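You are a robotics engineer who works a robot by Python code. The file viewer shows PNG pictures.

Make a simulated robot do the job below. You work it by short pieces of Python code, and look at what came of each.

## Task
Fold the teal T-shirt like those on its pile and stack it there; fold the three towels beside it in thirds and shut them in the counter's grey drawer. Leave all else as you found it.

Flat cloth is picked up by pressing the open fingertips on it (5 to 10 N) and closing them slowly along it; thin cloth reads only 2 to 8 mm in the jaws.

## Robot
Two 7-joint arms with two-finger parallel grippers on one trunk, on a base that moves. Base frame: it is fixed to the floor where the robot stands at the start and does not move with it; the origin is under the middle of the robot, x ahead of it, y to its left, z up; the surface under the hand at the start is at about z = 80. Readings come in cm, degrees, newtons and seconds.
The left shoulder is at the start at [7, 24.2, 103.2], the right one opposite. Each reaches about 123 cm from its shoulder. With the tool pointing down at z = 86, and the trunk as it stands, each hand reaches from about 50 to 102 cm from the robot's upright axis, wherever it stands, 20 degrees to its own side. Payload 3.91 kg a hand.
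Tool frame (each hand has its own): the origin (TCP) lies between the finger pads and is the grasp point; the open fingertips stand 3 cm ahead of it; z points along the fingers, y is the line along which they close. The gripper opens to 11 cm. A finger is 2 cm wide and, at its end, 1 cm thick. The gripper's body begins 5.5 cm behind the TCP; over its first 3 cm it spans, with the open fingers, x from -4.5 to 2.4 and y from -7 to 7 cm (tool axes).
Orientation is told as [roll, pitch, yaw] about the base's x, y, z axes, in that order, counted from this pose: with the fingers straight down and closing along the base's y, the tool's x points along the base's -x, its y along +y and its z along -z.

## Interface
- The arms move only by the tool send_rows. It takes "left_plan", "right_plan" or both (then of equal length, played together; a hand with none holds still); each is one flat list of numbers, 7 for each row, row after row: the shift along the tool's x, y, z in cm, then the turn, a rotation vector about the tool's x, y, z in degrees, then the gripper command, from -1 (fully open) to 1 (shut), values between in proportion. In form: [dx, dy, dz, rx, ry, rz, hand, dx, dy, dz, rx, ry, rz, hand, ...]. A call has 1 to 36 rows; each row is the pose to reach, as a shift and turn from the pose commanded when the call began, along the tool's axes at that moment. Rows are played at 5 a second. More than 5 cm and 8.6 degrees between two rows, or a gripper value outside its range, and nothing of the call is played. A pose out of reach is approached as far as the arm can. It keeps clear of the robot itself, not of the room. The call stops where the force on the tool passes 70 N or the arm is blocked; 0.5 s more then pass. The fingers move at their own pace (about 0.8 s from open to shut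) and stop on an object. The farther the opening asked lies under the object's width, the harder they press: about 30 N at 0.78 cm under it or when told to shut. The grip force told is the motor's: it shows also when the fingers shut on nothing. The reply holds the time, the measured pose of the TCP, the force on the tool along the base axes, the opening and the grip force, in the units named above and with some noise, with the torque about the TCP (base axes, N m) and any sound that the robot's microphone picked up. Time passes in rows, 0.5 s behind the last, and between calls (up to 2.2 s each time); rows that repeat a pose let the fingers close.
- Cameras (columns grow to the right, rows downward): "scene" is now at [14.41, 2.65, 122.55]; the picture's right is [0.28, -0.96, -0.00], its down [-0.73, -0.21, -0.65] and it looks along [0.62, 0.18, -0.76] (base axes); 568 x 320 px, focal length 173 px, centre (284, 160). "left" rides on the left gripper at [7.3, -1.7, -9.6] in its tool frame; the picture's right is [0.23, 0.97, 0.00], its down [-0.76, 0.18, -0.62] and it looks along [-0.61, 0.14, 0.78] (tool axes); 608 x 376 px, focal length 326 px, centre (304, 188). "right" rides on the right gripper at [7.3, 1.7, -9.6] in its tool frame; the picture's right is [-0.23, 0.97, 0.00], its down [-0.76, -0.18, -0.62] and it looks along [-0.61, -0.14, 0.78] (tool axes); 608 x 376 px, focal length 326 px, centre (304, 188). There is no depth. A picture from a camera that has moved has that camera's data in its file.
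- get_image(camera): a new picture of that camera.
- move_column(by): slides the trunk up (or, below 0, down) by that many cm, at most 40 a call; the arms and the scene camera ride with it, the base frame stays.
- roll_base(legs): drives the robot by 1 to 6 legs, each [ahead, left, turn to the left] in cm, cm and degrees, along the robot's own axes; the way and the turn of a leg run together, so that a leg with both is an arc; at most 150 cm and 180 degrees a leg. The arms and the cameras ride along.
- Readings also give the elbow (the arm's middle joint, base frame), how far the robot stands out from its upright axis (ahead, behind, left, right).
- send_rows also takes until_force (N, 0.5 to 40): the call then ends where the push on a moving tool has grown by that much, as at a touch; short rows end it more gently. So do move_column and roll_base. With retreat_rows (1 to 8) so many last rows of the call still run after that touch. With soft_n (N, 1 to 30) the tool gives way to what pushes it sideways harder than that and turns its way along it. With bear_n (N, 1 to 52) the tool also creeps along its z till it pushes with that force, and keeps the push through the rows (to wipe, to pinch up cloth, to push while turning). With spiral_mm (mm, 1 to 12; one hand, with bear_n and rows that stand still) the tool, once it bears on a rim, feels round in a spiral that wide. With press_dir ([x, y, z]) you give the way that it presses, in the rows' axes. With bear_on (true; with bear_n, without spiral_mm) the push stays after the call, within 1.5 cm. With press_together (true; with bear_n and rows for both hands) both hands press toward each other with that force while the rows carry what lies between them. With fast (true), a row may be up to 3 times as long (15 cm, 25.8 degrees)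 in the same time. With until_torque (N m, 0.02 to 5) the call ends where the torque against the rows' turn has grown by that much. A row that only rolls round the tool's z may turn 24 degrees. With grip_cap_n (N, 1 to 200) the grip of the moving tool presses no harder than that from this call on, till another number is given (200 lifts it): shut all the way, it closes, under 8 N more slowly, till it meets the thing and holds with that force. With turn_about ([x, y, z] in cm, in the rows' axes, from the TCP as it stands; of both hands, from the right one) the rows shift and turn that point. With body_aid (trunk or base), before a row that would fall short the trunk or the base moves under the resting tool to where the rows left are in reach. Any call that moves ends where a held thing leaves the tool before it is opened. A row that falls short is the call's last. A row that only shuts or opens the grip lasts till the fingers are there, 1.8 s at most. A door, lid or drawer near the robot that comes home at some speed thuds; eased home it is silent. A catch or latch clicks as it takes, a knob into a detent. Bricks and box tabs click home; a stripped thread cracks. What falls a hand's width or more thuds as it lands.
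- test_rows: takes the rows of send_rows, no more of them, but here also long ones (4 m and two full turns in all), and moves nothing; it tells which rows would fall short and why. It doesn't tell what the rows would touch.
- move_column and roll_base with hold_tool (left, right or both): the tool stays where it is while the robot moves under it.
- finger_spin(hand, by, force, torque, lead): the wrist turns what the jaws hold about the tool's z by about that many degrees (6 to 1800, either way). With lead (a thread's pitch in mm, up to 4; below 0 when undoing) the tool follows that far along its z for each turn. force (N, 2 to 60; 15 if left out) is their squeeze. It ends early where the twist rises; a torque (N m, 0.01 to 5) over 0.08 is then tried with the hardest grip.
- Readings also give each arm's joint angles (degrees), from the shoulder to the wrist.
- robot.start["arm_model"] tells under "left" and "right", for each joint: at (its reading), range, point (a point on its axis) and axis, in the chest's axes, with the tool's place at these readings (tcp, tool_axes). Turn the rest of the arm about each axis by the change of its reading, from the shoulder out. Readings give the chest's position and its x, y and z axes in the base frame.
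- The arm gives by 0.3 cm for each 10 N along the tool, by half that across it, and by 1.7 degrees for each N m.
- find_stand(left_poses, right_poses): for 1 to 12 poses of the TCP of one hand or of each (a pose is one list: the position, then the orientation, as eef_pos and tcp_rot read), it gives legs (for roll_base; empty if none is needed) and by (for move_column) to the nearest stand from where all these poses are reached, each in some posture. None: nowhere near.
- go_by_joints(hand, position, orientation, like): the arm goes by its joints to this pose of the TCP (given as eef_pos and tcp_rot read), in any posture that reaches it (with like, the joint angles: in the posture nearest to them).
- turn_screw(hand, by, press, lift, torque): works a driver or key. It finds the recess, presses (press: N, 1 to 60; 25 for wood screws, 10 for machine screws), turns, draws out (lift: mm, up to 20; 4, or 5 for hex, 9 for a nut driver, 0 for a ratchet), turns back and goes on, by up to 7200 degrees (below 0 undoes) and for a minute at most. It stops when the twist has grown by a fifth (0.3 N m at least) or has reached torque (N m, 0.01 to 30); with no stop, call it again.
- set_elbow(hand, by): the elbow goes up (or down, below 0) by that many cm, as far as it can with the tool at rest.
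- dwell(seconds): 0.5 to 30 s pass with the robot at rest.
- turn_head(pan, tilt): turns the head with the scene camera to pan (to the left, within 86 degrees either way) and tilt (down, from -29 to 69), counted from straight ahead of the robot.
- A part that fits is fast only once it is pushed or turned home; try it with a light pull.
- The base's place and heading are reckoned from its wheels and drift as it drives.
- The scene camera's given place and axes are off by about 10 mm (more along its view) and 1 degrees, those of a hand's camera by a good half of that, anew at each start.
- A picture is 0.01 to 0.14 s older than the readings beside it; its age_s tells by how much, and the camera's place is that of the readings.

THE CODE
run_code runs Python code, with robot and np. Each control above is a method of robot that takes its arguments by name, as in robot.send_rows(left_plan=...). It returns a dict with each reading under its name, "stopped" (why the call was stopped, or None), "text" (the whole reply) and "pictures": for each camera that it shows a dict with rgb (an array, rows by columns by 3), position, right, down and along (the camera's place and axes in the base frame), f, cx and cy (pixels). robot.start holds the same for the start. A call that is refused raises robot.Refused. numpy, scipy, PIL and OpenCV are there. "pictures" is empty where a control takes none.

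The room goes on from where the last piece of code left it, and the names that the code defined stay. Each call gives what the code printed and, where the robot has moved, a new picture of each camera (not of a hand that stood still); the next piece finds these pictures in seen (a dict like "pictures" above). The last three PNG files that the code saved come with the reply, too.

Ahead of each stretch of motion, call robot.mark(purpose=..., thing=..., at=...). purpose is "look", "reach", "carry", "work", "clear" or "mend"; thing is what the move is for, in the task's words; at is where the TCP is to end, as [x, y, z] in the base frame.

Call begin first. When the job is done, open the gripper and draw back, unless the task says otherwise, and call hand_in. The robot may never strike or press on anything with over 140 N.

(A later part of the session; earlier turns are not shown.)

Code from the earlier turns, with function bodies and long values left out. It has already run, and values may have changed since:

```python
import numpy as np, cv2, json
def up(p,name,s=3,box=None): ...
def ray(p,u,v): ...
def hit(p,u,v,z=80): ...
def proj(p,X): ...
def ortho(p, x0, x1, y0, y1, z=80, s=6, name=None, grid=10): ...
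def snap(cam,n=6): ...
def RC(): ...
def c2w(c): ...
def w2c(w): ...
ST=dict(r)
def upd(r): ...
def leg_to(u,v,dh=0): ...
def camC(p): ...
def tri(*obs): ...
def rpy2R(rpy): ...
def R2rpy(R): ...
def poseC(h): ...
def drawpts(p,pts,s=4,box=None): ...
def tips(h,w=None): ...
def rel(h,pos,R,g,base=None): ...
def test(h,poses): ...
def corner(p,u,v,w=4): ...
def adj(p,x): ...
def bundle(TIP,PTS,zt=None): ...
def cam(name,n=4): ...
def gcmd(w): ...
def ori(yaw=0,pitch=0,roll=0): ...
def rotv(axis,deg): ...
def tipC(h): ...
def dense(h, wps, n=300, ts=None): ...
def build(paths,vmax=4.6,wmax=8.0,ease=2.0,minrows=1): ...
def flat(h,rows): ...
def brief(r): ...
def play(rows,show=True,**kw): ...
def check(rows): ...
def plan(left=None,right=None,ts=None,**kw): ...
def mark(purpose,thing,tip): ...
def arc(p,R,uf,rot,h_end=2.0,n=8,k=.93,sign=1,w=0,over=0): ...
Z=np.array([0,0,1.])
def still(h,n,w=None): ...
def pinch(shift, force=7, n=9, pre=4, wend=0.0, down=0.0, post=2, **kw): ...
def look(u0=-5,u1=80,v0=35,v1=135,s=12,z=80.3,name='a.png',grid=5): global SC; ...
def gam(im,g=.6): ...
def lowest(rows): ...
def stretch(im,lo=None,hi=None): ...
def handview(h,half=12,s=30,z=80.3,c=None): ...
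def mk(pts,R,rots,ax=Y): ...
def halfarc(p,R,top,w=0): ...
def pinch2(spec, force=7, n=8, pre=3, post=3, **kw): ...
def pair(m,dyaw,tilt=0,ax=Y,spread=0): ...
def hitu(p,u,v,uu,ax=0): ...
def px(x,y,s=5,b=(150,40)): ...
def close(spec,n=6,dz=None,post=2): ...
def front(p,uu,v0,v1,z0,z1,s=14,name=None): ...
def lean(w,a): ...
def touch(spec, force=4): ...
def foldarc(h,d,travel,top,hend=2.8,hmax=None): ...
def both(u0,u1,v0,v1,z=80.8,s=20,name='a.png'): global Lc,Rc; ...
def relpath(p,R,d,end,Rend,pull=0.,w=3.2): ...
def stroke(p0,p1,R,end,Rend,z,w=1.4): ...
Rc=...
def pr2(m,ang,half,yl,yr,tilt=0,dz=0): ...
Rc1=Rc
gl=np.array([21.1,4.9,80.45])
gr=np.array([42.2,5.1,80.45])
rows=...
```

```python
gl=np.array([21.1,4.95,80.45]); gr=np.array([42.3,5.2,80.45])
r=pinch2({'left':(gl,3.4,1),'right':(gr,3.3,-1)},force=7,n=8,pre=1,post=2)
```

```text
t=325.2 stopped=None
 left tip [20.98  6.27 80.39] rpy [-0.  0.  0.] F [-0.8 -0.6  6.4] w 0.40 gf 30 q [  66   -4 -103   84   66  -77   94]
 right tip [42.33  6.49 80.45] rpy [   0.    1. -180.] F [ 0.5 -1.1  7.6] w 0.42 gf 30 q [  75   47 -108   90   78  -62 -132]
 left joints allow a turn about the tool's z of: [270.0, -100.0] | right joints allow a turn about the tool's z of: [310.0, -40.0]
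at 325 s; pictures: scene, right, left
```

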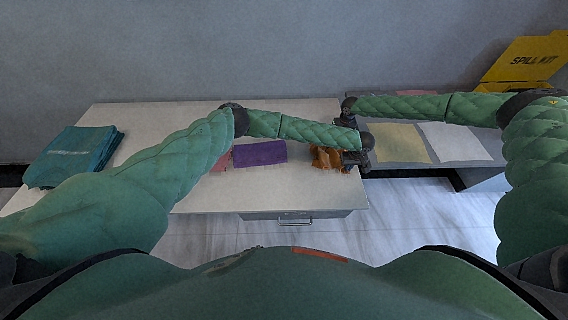

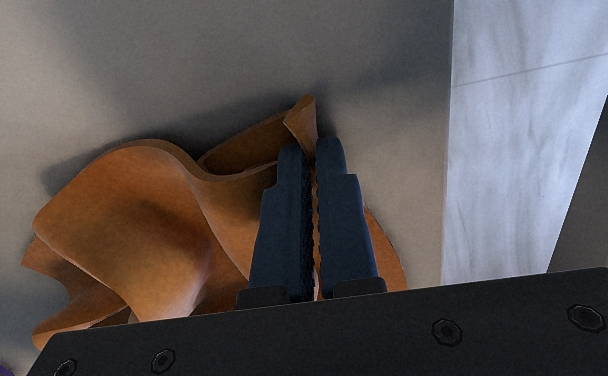

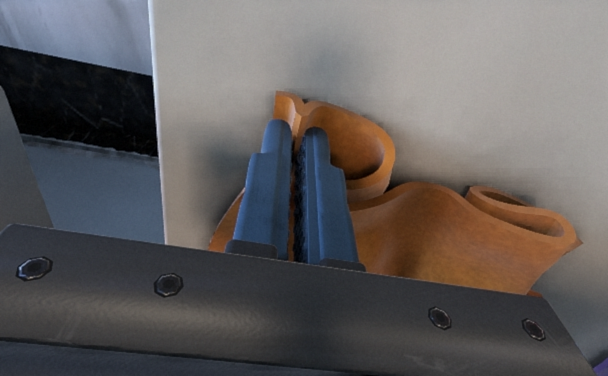

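```python
pl,_=tipC('left'); pr,_=tipC('right'); Rl=ori(0); Rr_=ori(180)
W=[pair([32,7.5,88],-4,spread=.5),pair([35,11,101],-28,spread=1.2),pair([42,15.5,114],-65,spread=1.5),pair([50,18,123.5],-90,spread=1.6)]
rows=plan(left=[w[0] for w in W],right=[w[1] for w in W],ts=[1.6,4,6.6,9],vmax=4.2,ease=3)
print(len(rows['left'])); ok=check(rows)
print(rows['left'][-1][0],rows['right'][-1][0])
```

```text
18
18 rows: every row is in reach
[ 49.88286098  29.47606973 123.5       ] [ 50.11713902   6.52393027 123.5       ]
at 325 s; pictures: scene
```

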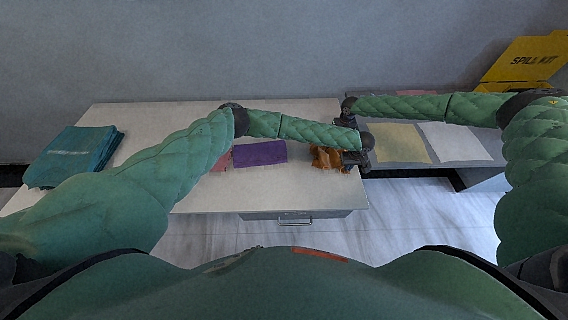

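```python
mark('work','orange towel',rows['right'][-1][0])
r=play(rows)
SC=cam('scene',6)
front(SC,50,-8,44,76,130,name='a.png')
```

```text
t=329.4 stopped=None
 left tip [ 49.87  29.33 123.38] rpy [  0.   0. -90.] F [-0.1 -0.  -0.1] w 0.40 gf 30 q [ 94  15 -88  80  93 -94 -25]
 right tip [ 50.29   6.58 123.2 ] rpy [ 0.  0. 90.] F [0.1 0.5 0. ] w 0.40 gf 30 q [100  48 -96  91  96 -92 -48]
 left joints allow a turn about the tool's z of: [140.0, -200.0] | right joints allow a turn about the tool's z of: [220.0, -120.0]
at 333 s; pictures: scene, right, left, a.png
```

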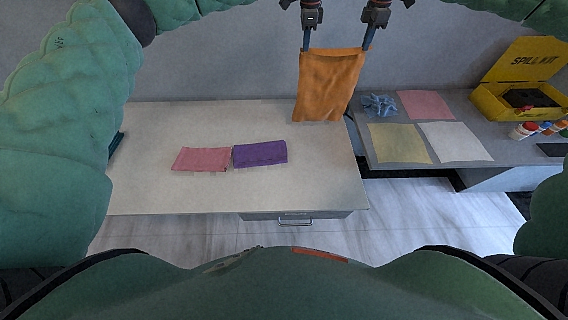

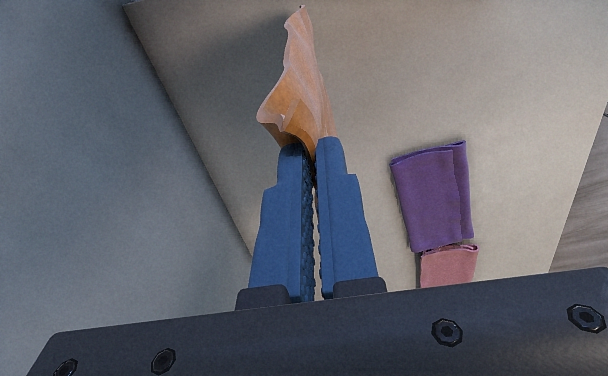

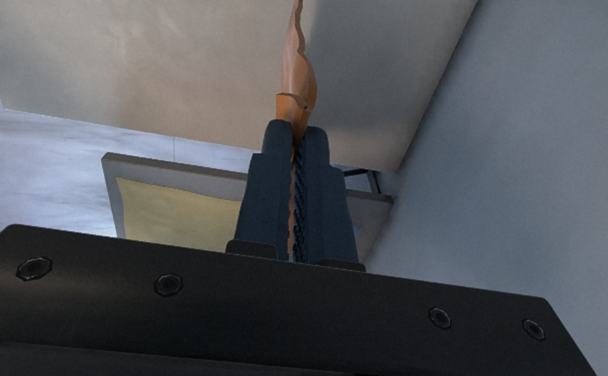

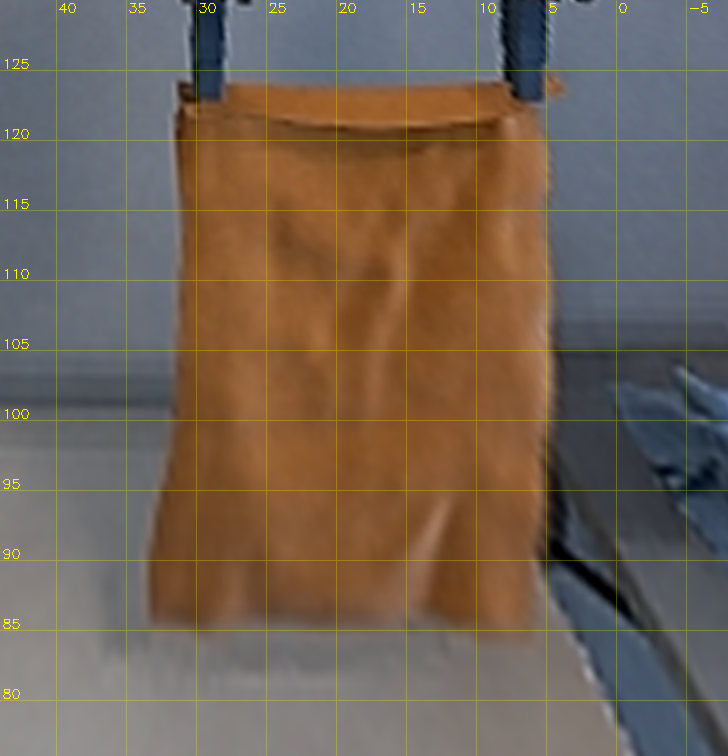

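```python
axf=np.cross(Z,[1,0,0])
def pp(u,z,tilt,vm=17.7,half=11.55):
    T=rotv(axf,tilt); return (np.array([u,vm+half,z]),T@ori(-90),0),(np.array([u,vm-half,z]),T@ori(90),0)
W=[pp(47.5,119.5,0),pp(38,111,0),pp(27,101,5),pp(17.5,92.5,15)]
rows=plan(left=[w[0] for w in W],right=[w[1] for w in W],ts=[1.4,4,7,10],vmax=3.2,ease=3)
print(len(rows['left'])); assert check(rows)
mark('work','orange towel',rows['right'][-1][0])
r=play(rows)
look(5,60,-5,50,15,80.4,name='b.png')
both(12,52,-2,38,80.4,14)
```

```text
17
17 rows: every row is in reach
t=336.6 stopped=None
 left tip [17.36 29.11 92.61] rpy [-15.  -0. -90.] F [-0.2 -1.  -0.2] w 0.40 gf 31 q [ 74  21 -99 110  85 -81   0]
 right tip [17.5   6.3  92.53] rpy [15. -0. 90.] F [0.2 0.9 0.2] w 0.40 gf 30 q [  81   64 -109  122   85  -77  -31]
 left joints allow a turn about the tool's z of: [170.0, -170.0] | right joints allow a turn about the tool's z of: [200.0, -140.0]
at 337 s; pictures: scene, right, left, b.png, a.png
```

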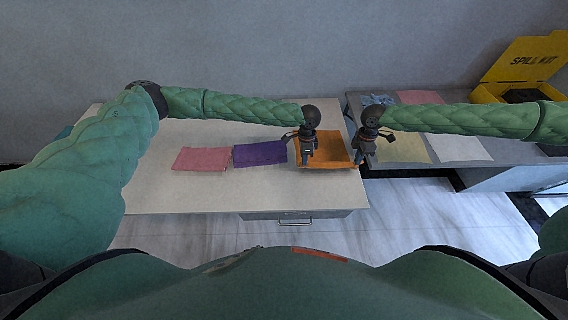

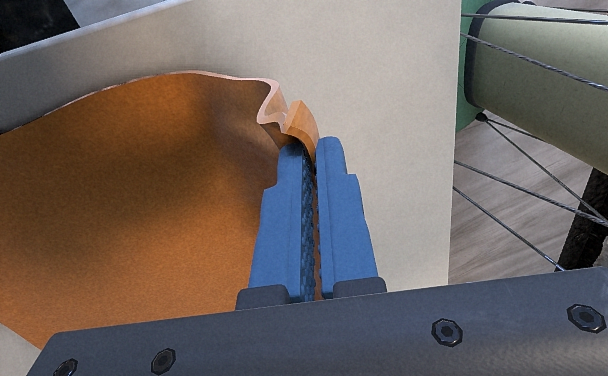

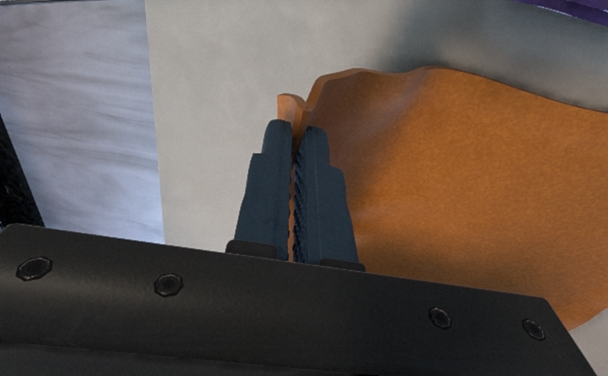

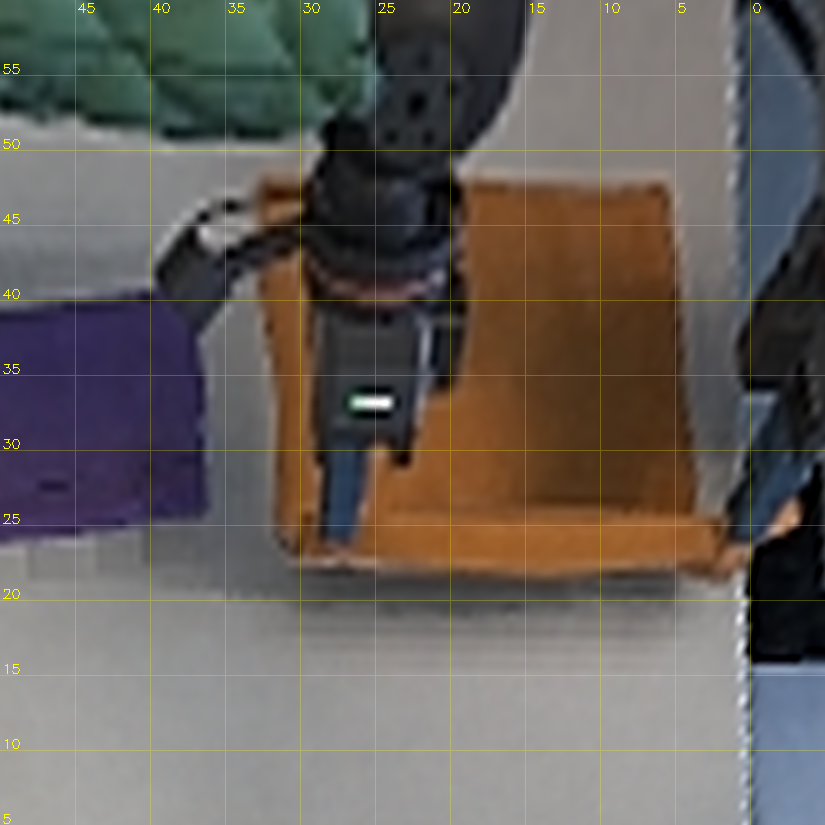

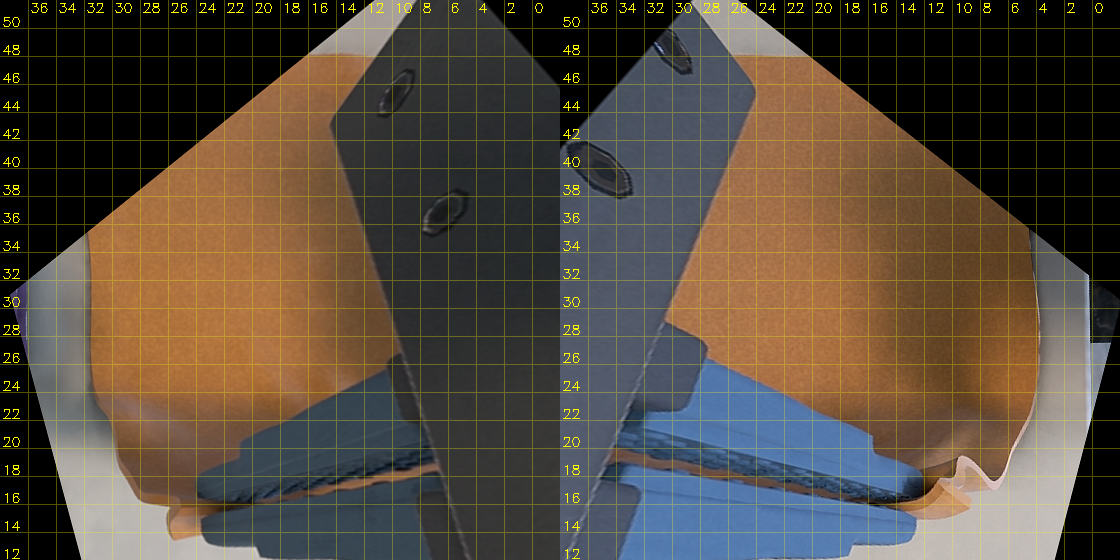

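```python
W=[pp(20.7,90.5,27),pp(25,88.2,41),pp(29,85.3,52),pp(31.2,82.8,58)]
rows=plan(left=[w[0] for w in W],right=[w[1] for w in W],ts=[1,2,3,3.8],vmax=3,ease=3)
print(len(rows['left']),lowest(rows)); assert check(rows)
mark('work','orange towel',rows['right'][-1][0])
r=play(rows)
look(5,60,-5,50,15,80.8,name='b.png')
```

```text
10 {'left': np.float64(82.2), 'right': np.float64(82.2)}
10 rows: every row is in reach
t=339.2 stopped=None
 left tip [31.15 29.32 82.81] rpy [-58.  -0. -90.] F [-0.  -3.4 -1.7] w 0.36 gf 30 q [  63    7  -94   58  116 -106  -37]
 right tip [31.21  6.27 82.77] rpy [58. -0. 90.] F [0.3 1.7 0.2] w 0.40 gf 30 q [  72   38 -110   71  118 -105  -58]
 left joints allow a turn about the tool's z of: [130.0, -230.0] | right joints allow a turn about the tool's z of: [240.0, -110.0]
at 339 s; pictures: scene, right, left, b.png
```

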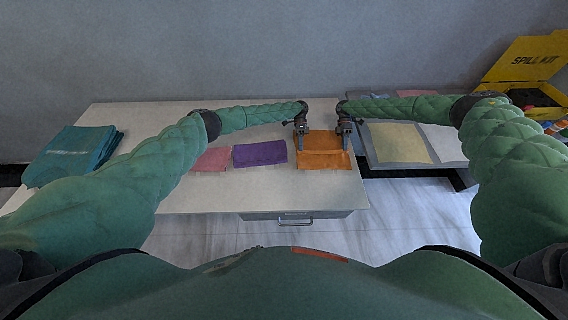

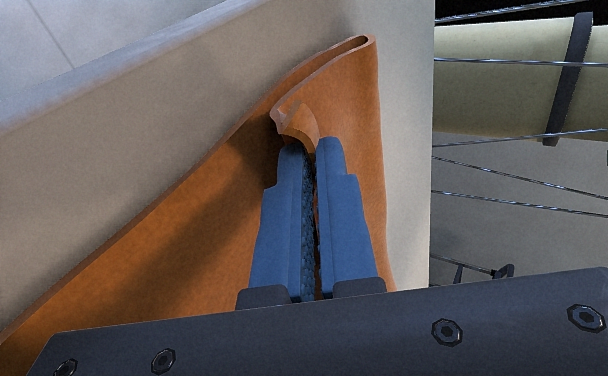

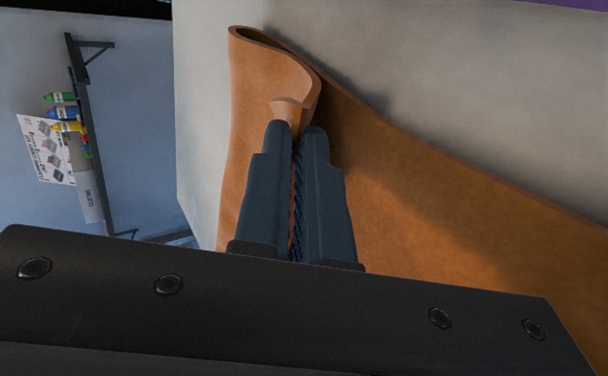

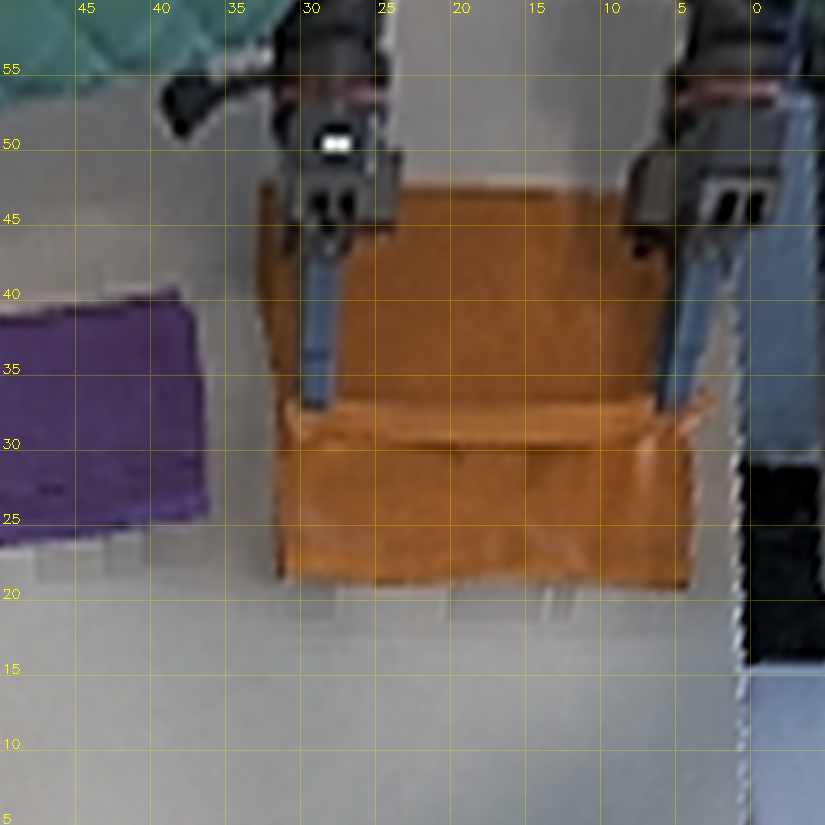

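```python
d=np.array([1.,0,0])
pl_,Rl_=tipC('left'); pr_,Rr2=tipC('right')
gl=np.array([45.7,30.3,80.45]); gr=np.array([45.4,8.2,80.45])
L=relpath(pl_,Rl_,d,gl+1.8*Z,ori(-90),w=3.5); Rr=relpath(pr_,Rr2,d,gr+1.8*Z,ori(90),w=3.5)
rows=plan(left=L,right=Rr,ts=[1,2,5.5],ease=4)
print(len(rows['left']),lowest(rows)); assert check(rows)
print([tuple(a[0].round(1).tolist()) for a in rows['left']])
mark('reach','orange towel',gr+1.8*Z)
r=play(rows)
look(5,60,-5,50,15,80.8,name='b.png')
both(20,56,0,36,80.45,16)
```

```text
12 {'left': np.float64(82.9), 'right': np.float64(82.9)}
12 rows: every row is in reach
[(31.7, 29.3, 83.4), (33.4, 29.3, 83.6), (36.3, 29.3, 83.8), (38.3, 29.3, 83.8), (40.1, 29.4, 83.8), (41.7, 29.5, 83.7), (43.2, 29.6, 83.5), (44.4, 29.8, 83.3), (45.2, 30.0, 83.0), (45.5, 30.1, 82.7), (45.7, 30.2, 82.4), (45.7, 30.3, 82.2)]
t=342.2 stopped=None
 left tip [45.73 30.4  82.23] rpy [  0.  -0. -90.] F [0.  0.2 0. ] w 3.48 gf 0 q [  74   13 -103   76   78  -70  -24]
 right tip [45.45  8.19 82.19] rpy [ 0.  0. 90.] F [0.3 0.3 0.4] w 3.50 gf 0 q [  78   44 -110   87   81  -62  -43]
 left joints allow a turn about the tool's z of: [140.0, -200.0] | right joints allow a turn about the tool's z of: [220.0, -120.0]
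at 342 s; pictures: scene, right, left, b.png, a.png
```

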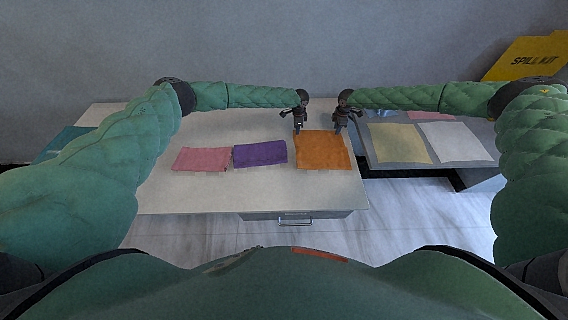

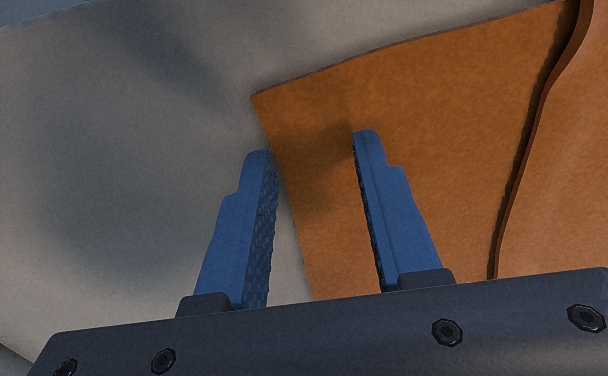

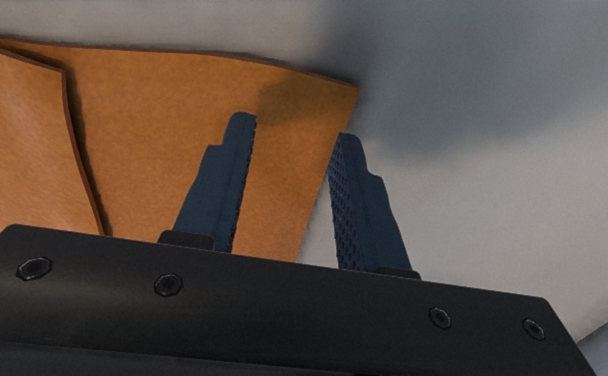

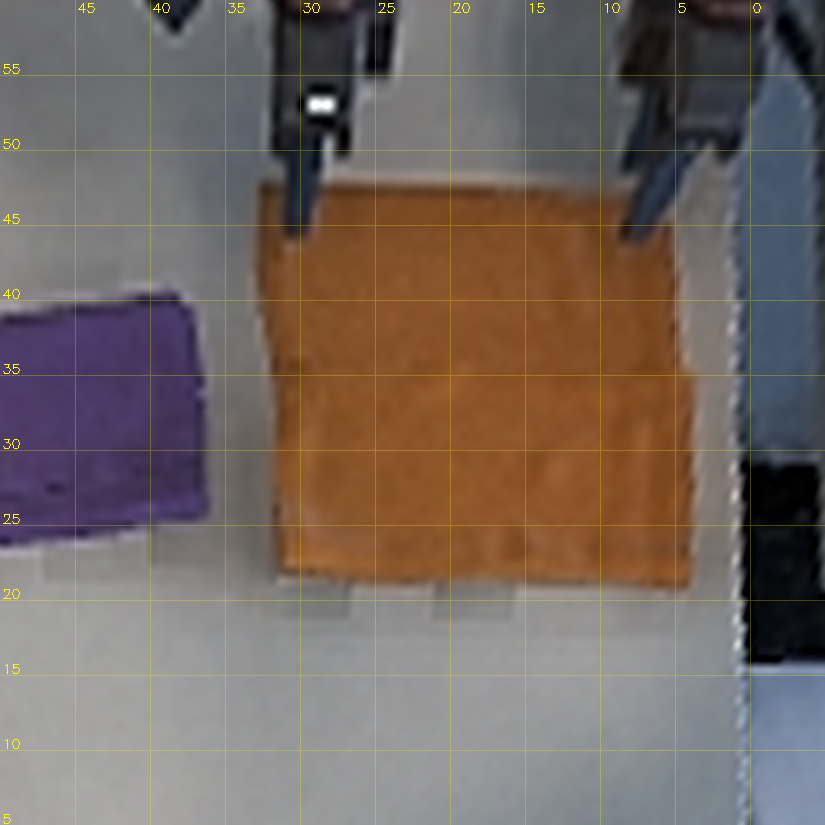

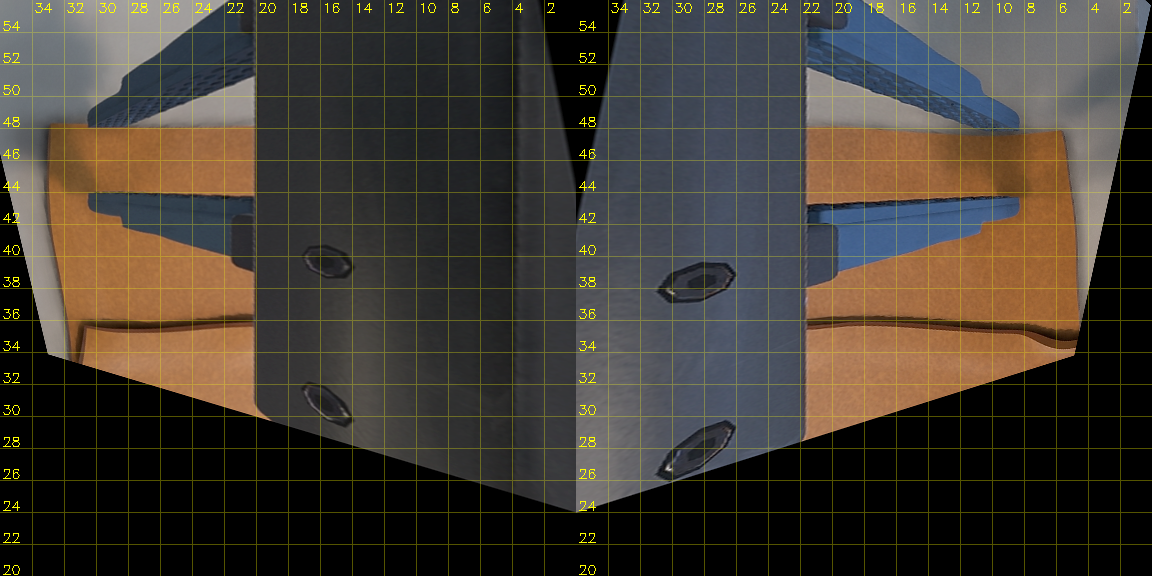

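```python
gl=np.array([45.85,30.4,80.45]); gr=np.array([45.45,8.2,80.45])
mark('reach','orange towel',gr)
r=pinch2({'left':(gl,3.5,-1),'right':(gr,3.5,1)},force=7,n=8,pre=2,post=2)
if min(ST['left_gripper_width'],ST['right_gripper_width'])>.2:
    dd=np.array([-1,-.075,0])
    AL=foldarc('left',dd,16.8,58,hend=3.2,hmax=7.4); AR=foldarc('right',dd,16.4,58,hend=3.2,hmax=7.3)
    rows=plan(left=AL,right=AR,ts=[1,2,3,3.8],vmax=3)
    assert check(rows); print(lowest(rows))
    mark('work','orange towel',AR[-1][0])
    r=play(rows)
    look(5,60,-5,50,15,81.3,name='b.png')
```

```text
t=349.7 stopped=None
 left tip [44.41 30.31 80.39] rpy [  0.  -0. -90.] F [ 1.4 -1.2  5.9] w 0.52 gf 6 q [  73   13 -103   76   76  -69  -23]
 right tip [43.96  8.19 80.42] rpy [-0. -0. 90.] F [1.9 1.9 7.2] w 0.40 gf 30 q [  77   45 -109   88   80  -61  -42]
 left joints allow a turn about the tool's z of: [140.0, -200.0] | right joints allow a turn about the tool's z of: [220.0, -130.0]
11 rows: every row is in reach
{'left': np.float64(82.3), 'right': np.float64(82.4)}
t=352.9 stopped=None
 left tip [27.57 29.04 82.93] rpy [ 58.   4. -88.] F [0.9 0.6 1.1] w 0.48 gf 6 q [  71   11 -123  109    6  -95   31]
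 right tip [27.61  6.93 82.94] rpy [-58.  -3.  92.] F [0.3 0.9 0.5] w 0.40 gf 29 q [  53   65 -105  121  -22  -57   20]
 left joints allow a turn about the tool's z of: [230.0, -220.0] | right joints allow a turn about the tool's z of: [280.0, -210.0]
at 353 s; pictures: scene, right, left, b.png
```

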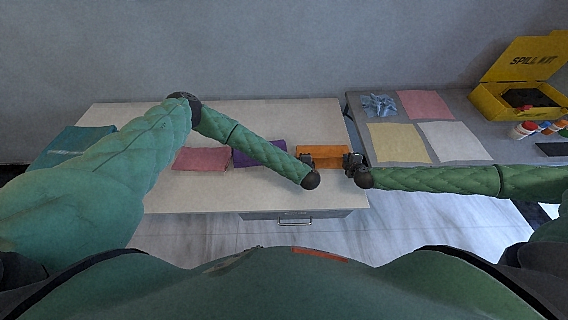

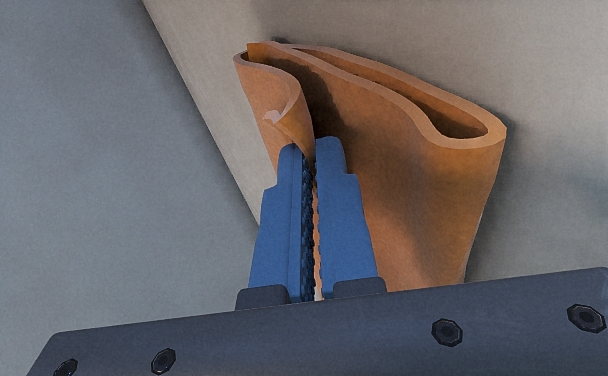

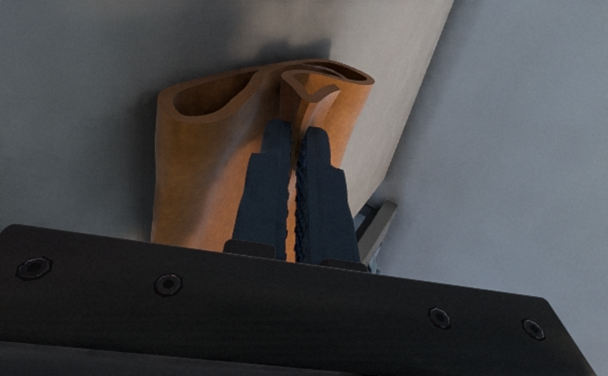

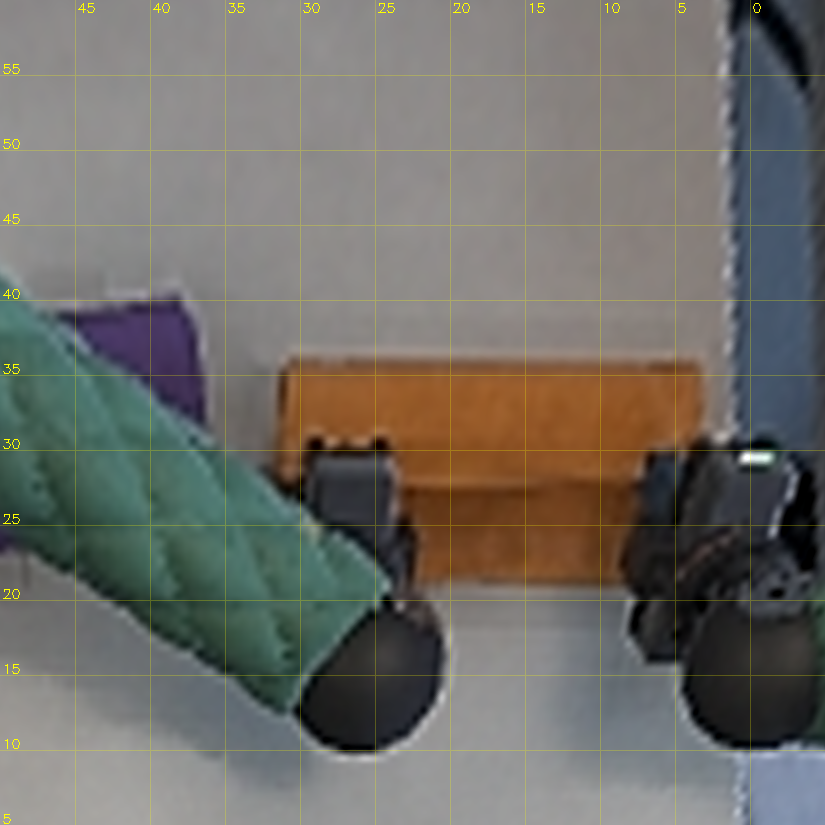

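```python
dd=np.array([-1.,0,0]); ax=np.cross(Z,dd)
pl_,Rl_=tipC('left'); pr_,Rr2=tipC('right')
L=relpath(pl_,Rl_,dd,np.array([20,52,96.]),rotv(ax,10)@ori(-40),pull=.7)
Rr=relpath(pr_,Rr2,dd,np.array([18,14,94.]),rotv(ax,35)@ori(90),pull=.7,w=3.6)
L=L[:-1]+[(np.array([18.5,33,89.]),rotv(ax,30)@ori(-80),3.4),L[-1]]
Rr=Rr[:-1]+[(np.array([18.5,8.5,88.]),rotv(ax,40)@ori(90),3.6),Rr[-1]]
rows=plan(left=L,right=Rr,ts=[1.3,2.6,4,6.5,10],ease=4)
print(len(rows['left']),lowest(rows)); assert check(rows)
mark('clear','orange towel',[18,14,94])
r=play(rows)
look(-15,50,-5,100,11,81.2,name='b.png')
SCa=SC
up(SC,'a.png',8,(230,195,380,250))
print(ST['stands out'],SC['position'])
```

```text
15 {'left': np.float64(82.5), 'right': np.float64(82.7)}
15 rows: every row is in reach
t=357.0 stopped=None
 left tip [20.01 52.01 95.94] rpy [  6.  -8. -40.] F [ 0.3  0.6 -0.1] w 3.38 gf 0 q [ 69  49 -94 131  56 -83  45]
 right tip [17.92 13.98 94.  ] rpy [-35.  -0.  90.] F [-0.   0.1  0.4] w 3.44 gf 0 q [  66   64 -105  141   17  -74    2]
 left joints allow a turn about the tool's z of: [240.0, -160.0] | right joints allow a turn about the tool's z of: [260.0, -200.0]
[60.0, 27.0, 70.0, 80.0] [-22.24648852  37.76655186 156.61167333]
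at 357 s; pictures: scene, right, left, b.png, a.png
```

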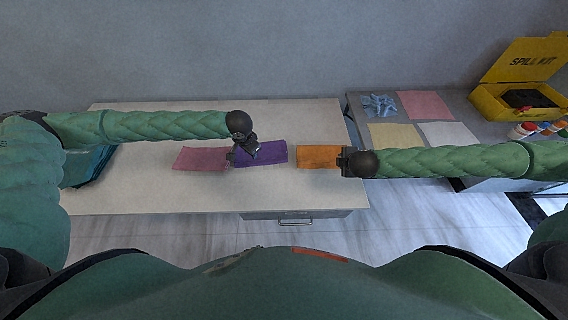

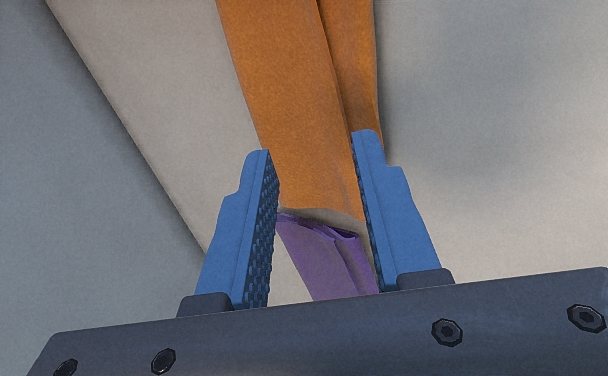

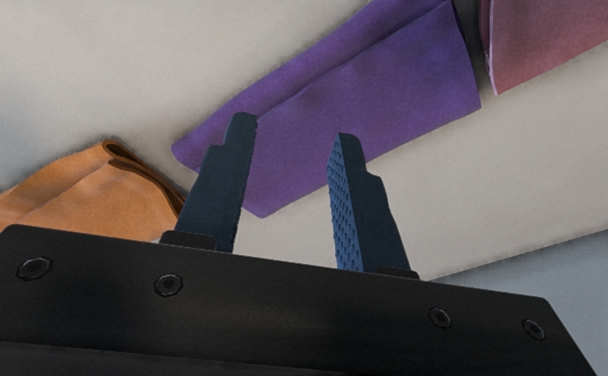

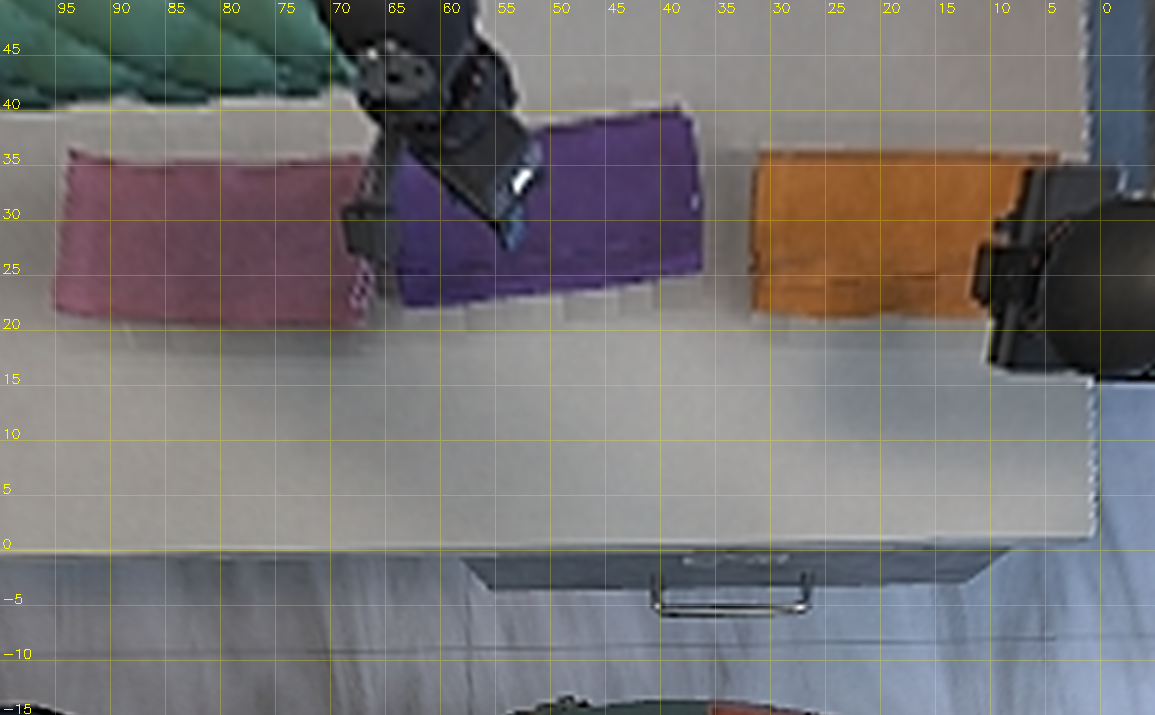

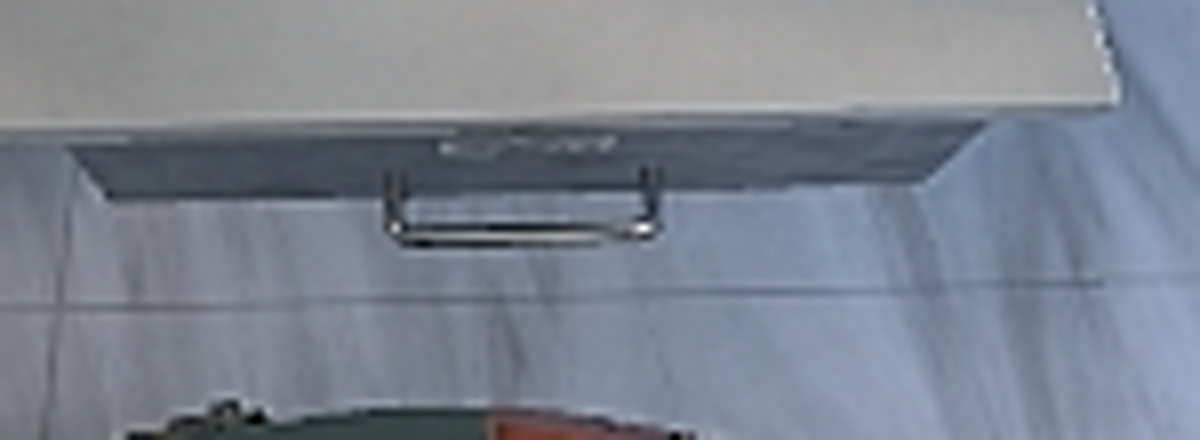

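```python
print(w2c(np.array([0,0,0.])), leg_to(-62,47), ST['robot x, y, heading'])
mark('reach','grey drawer',[-8,22,94])
r=upd(robot.roll_base(legs=[leg_to(-62,47)])); brief(r)
SC=cam('scene',6); SCb=SC
print(SC['position'])
up(SC,'a.png',7,(230,125,390,200))
```

```text
[-52.68840295  -3.64172956   0.        ] [-25.720476921534644, 9.051460477857427, -0.8999999999999981] [26.86, 36.01, -14.3]
t=359.4 stopped=None
 left tip [-6.03 60.45 96.06] rpy [  6.  -8. -41.] F [0.1 0.4 0.4] w 3.38 gf 0 q [ 69  49 -94 131  56 -84  45]
 right tip [-8.57 22.49 94.08] rpy [-35.  -0.  89.] F [0.1 0.3 0.6] w 3.44 gf 0 q [  66   64 -105  141   17  -74    2]
[-48.45825071  46.77356479 156.64145238]
at 359 s; pictures: scene, right, left, a.png
```

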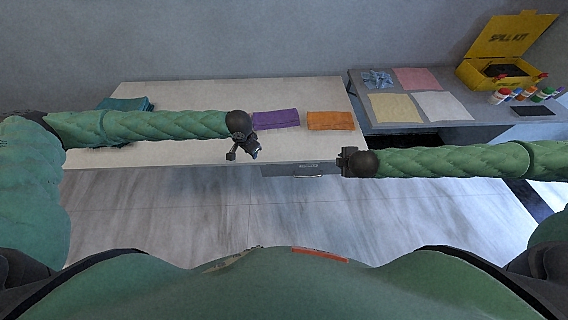

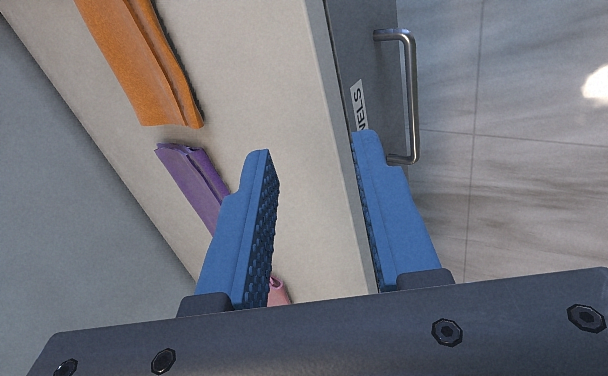

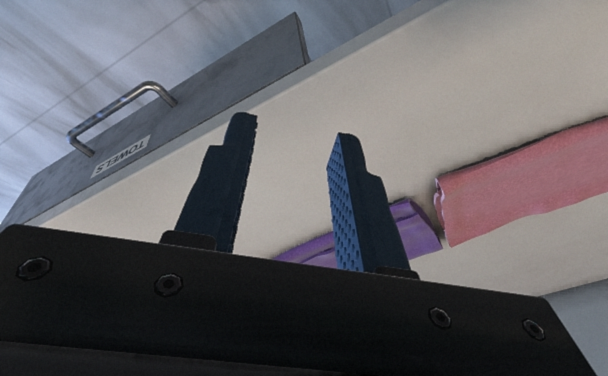

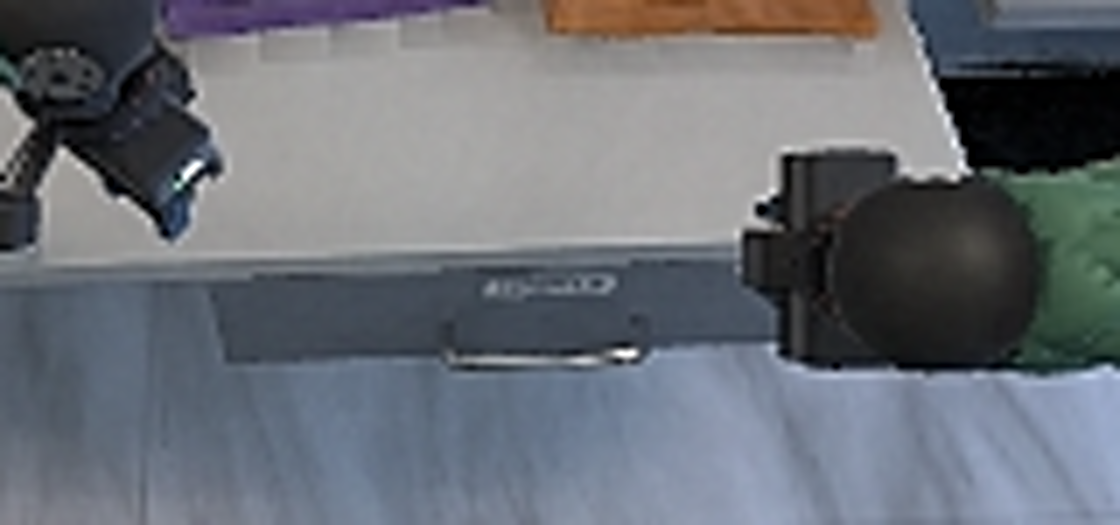

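```python
Lc=cam('left'); Rc=cam('right')
up(Lc,'a.png',5,(40,60,220,200)); up(Rc,'b.png',5,(320,0,450,190))
```

```text
at 359 s; pictures: a.png, b.png
```

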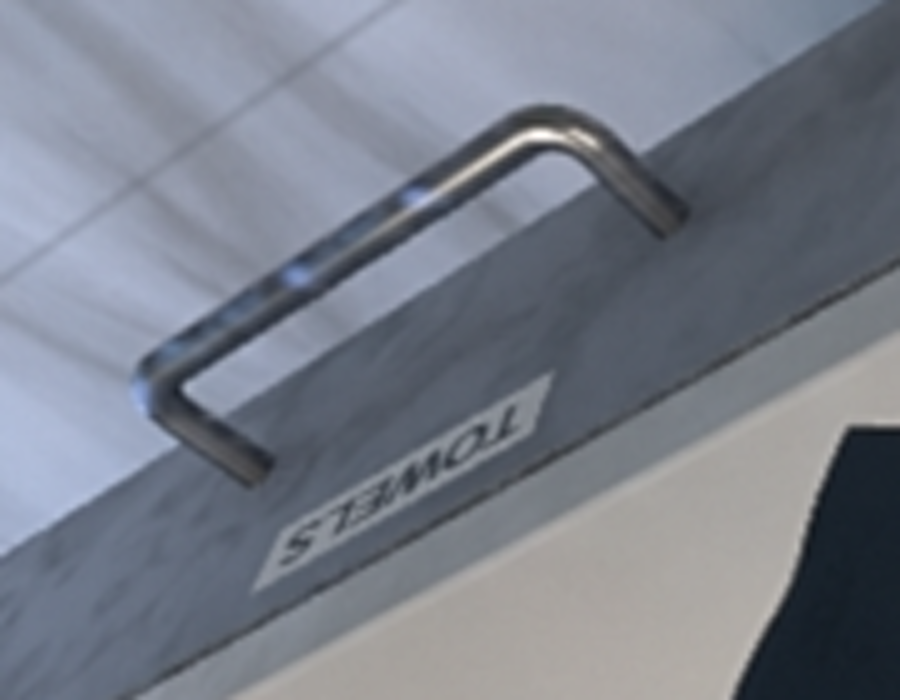

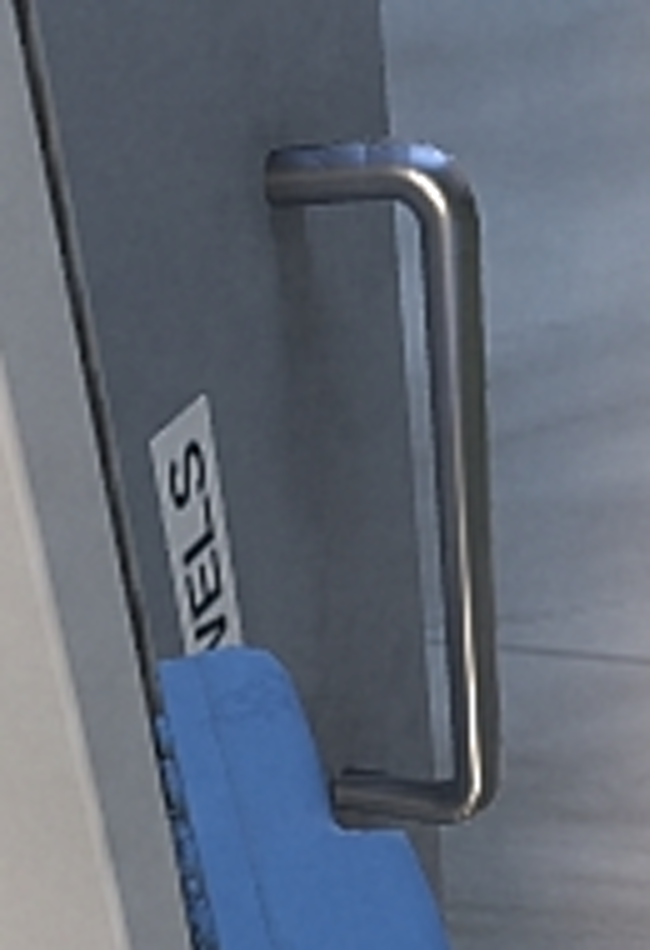

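```python
Lp=lambda x,y:(Lc,40+x/5-.4,60+y/5-.4); Rp=lambda x,y:(Rc,320+x/5-.4,y/5-.4)
print('right root',tri(Lp(262,474),Rp(274,175)))
print('left root',tri(Lp(674,222),Rp(338,803)))
print('right corner',tri(Lp(140,388),Rp(447,172)))
print('left corner',tri(Lp(560,108),Rp(480,797)))
print('label corners',tri(Lp(252,592),Rp(150,441)),tri(Lp(287,525),Rp(206,393)))
def onu(p,x,y,u):
    d=ray(p,x,y); return (p['position']+d*(u-p['position'][0])/d[0]).round(1)
for u in (1,1.5,2): print(u,'bottom-left',onu(Lc,295,12,u),'top-left',onu(Lc,304,65,u),'| counter edge',onu(Lc,310,74,u))
```

```text
right root (array([ 1.47, 25.11, 68.85]), [0.14, 0.14])
left root (array([ 0.86, 41.35, 69.37]), [0.01, 0.01])
right corner (array([-2.37, 25.22, 68.96]), [0.2, 0.2])
left corner (array([-2.76, 40.89, 68.69]), [0.06, 0.06])
label corners (array([ 1.3 , 28.19, 75.44]), [0.08, 0.08]) (array([ 1.34, 28.25, 72.93]), [0.08, 0.08])
1 bottom-left [ 1.  59.6 62.3] top-left [ 1.  59.5 76.2] | counter edge [ 1.  59.9 78.3]
1.5 bottom-left [ 1.5 59.4 60.9] top-left [ 1.5 59.3 75.2] | counter edge [ 1.5 59.7 77.4]
2 bottom-left [ 2.  59.3 59.5] top-left [ 2.  59.2 74.2] | counter edge [ 2.  59.6 76.5]
at 359 s; pictures: none, as the robot has not moved
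```

```python
axd=np.cross(Z,[-1.,0,0]); Rh=rotv(axd,45)@ori(90); zd=Rh[:,2]; print(zd.round(2),Rh[:,1].round(2))
bar=np.array([-2.6,32.6,68.9]); th=bar+1.5*zd
pre=th-5*zd
rows=plan(right=[(np.array([-9.5,29,81.]),Rh,3.4),(pre,Rh,3.4),(th-2.0*zd,Rh,3.4)],ts=[3,5.5,7],ease=3)
print(len(rows['right']),check(rows))
allr={'right':rows['right']+[(th,Rh,3.4)]+[(th-[3*i,0,0],Rh,0) for i in range(1,13)]}
print(check(allr))
```

```text
[ 0.71  0.   -0.71] [-0.71  0.   -0.71]
10 rows: every row is in reach
10 True
23 rows: every row is in reach
True
at 359 s; pictures: scene
```

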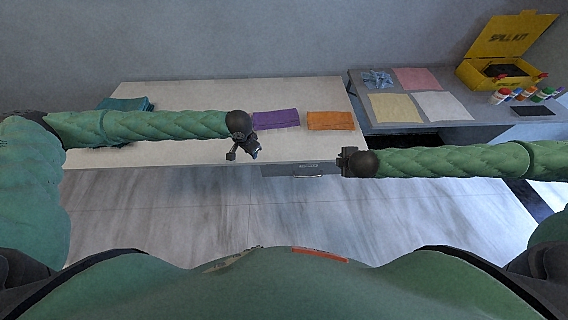

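```python
mark('reach','grey drawer',th)
r=play(rows,until_force=12)
Rc2=cam('right'); up(Rc2,'a.png',2)
def proj(p,X):
    d=np.asarray(X,float)-p['position']; return (round(p['cx']+p['f']*(d@p['right'])/(d@p['along']),1),round(p['cy']+p['f']*(d@p['down'])/(d@p['along']),1))
print([proj(Rc2,[-2.6,v,68.9]) for v in (26,28,30,32.6,36,40)],proj(Rc2,[1.3,25.15,68.9]))
```

```text
t=371.6 stopped=None
 left tip [-5.86 60.53 95.98] rpy [  6.  -7. -41.] F [-0.2  0.6  0.4] w 3.38 gf 0 q [ 69  49 -94 131  56 -84  45]
 right tip [-2.78 32.69 69.21] rpy [-45.  -0.  90.] F [-0.1  0.2  0.5] w 3.44 gf 0 q [  50   42 -109  111   -9  -70   17]
 right joints allow a turn about the tool's z of: [250.0, -220.0]
[(np.float64(277.7), np.float64(-21.6)), (np.float64(292.8), np.float64(43.3)), (np.float64(305.1), np.float64(95.9)), (np.float64(317.9), np.float64(151.1)), (np.float64(331.0), np.float64(207.3)), (np.float64(342.7), np.float64(257.7))] (np.float64(206.7), np.float64(-37.1))
at 372 s; pictures: scene, right, a.png
```

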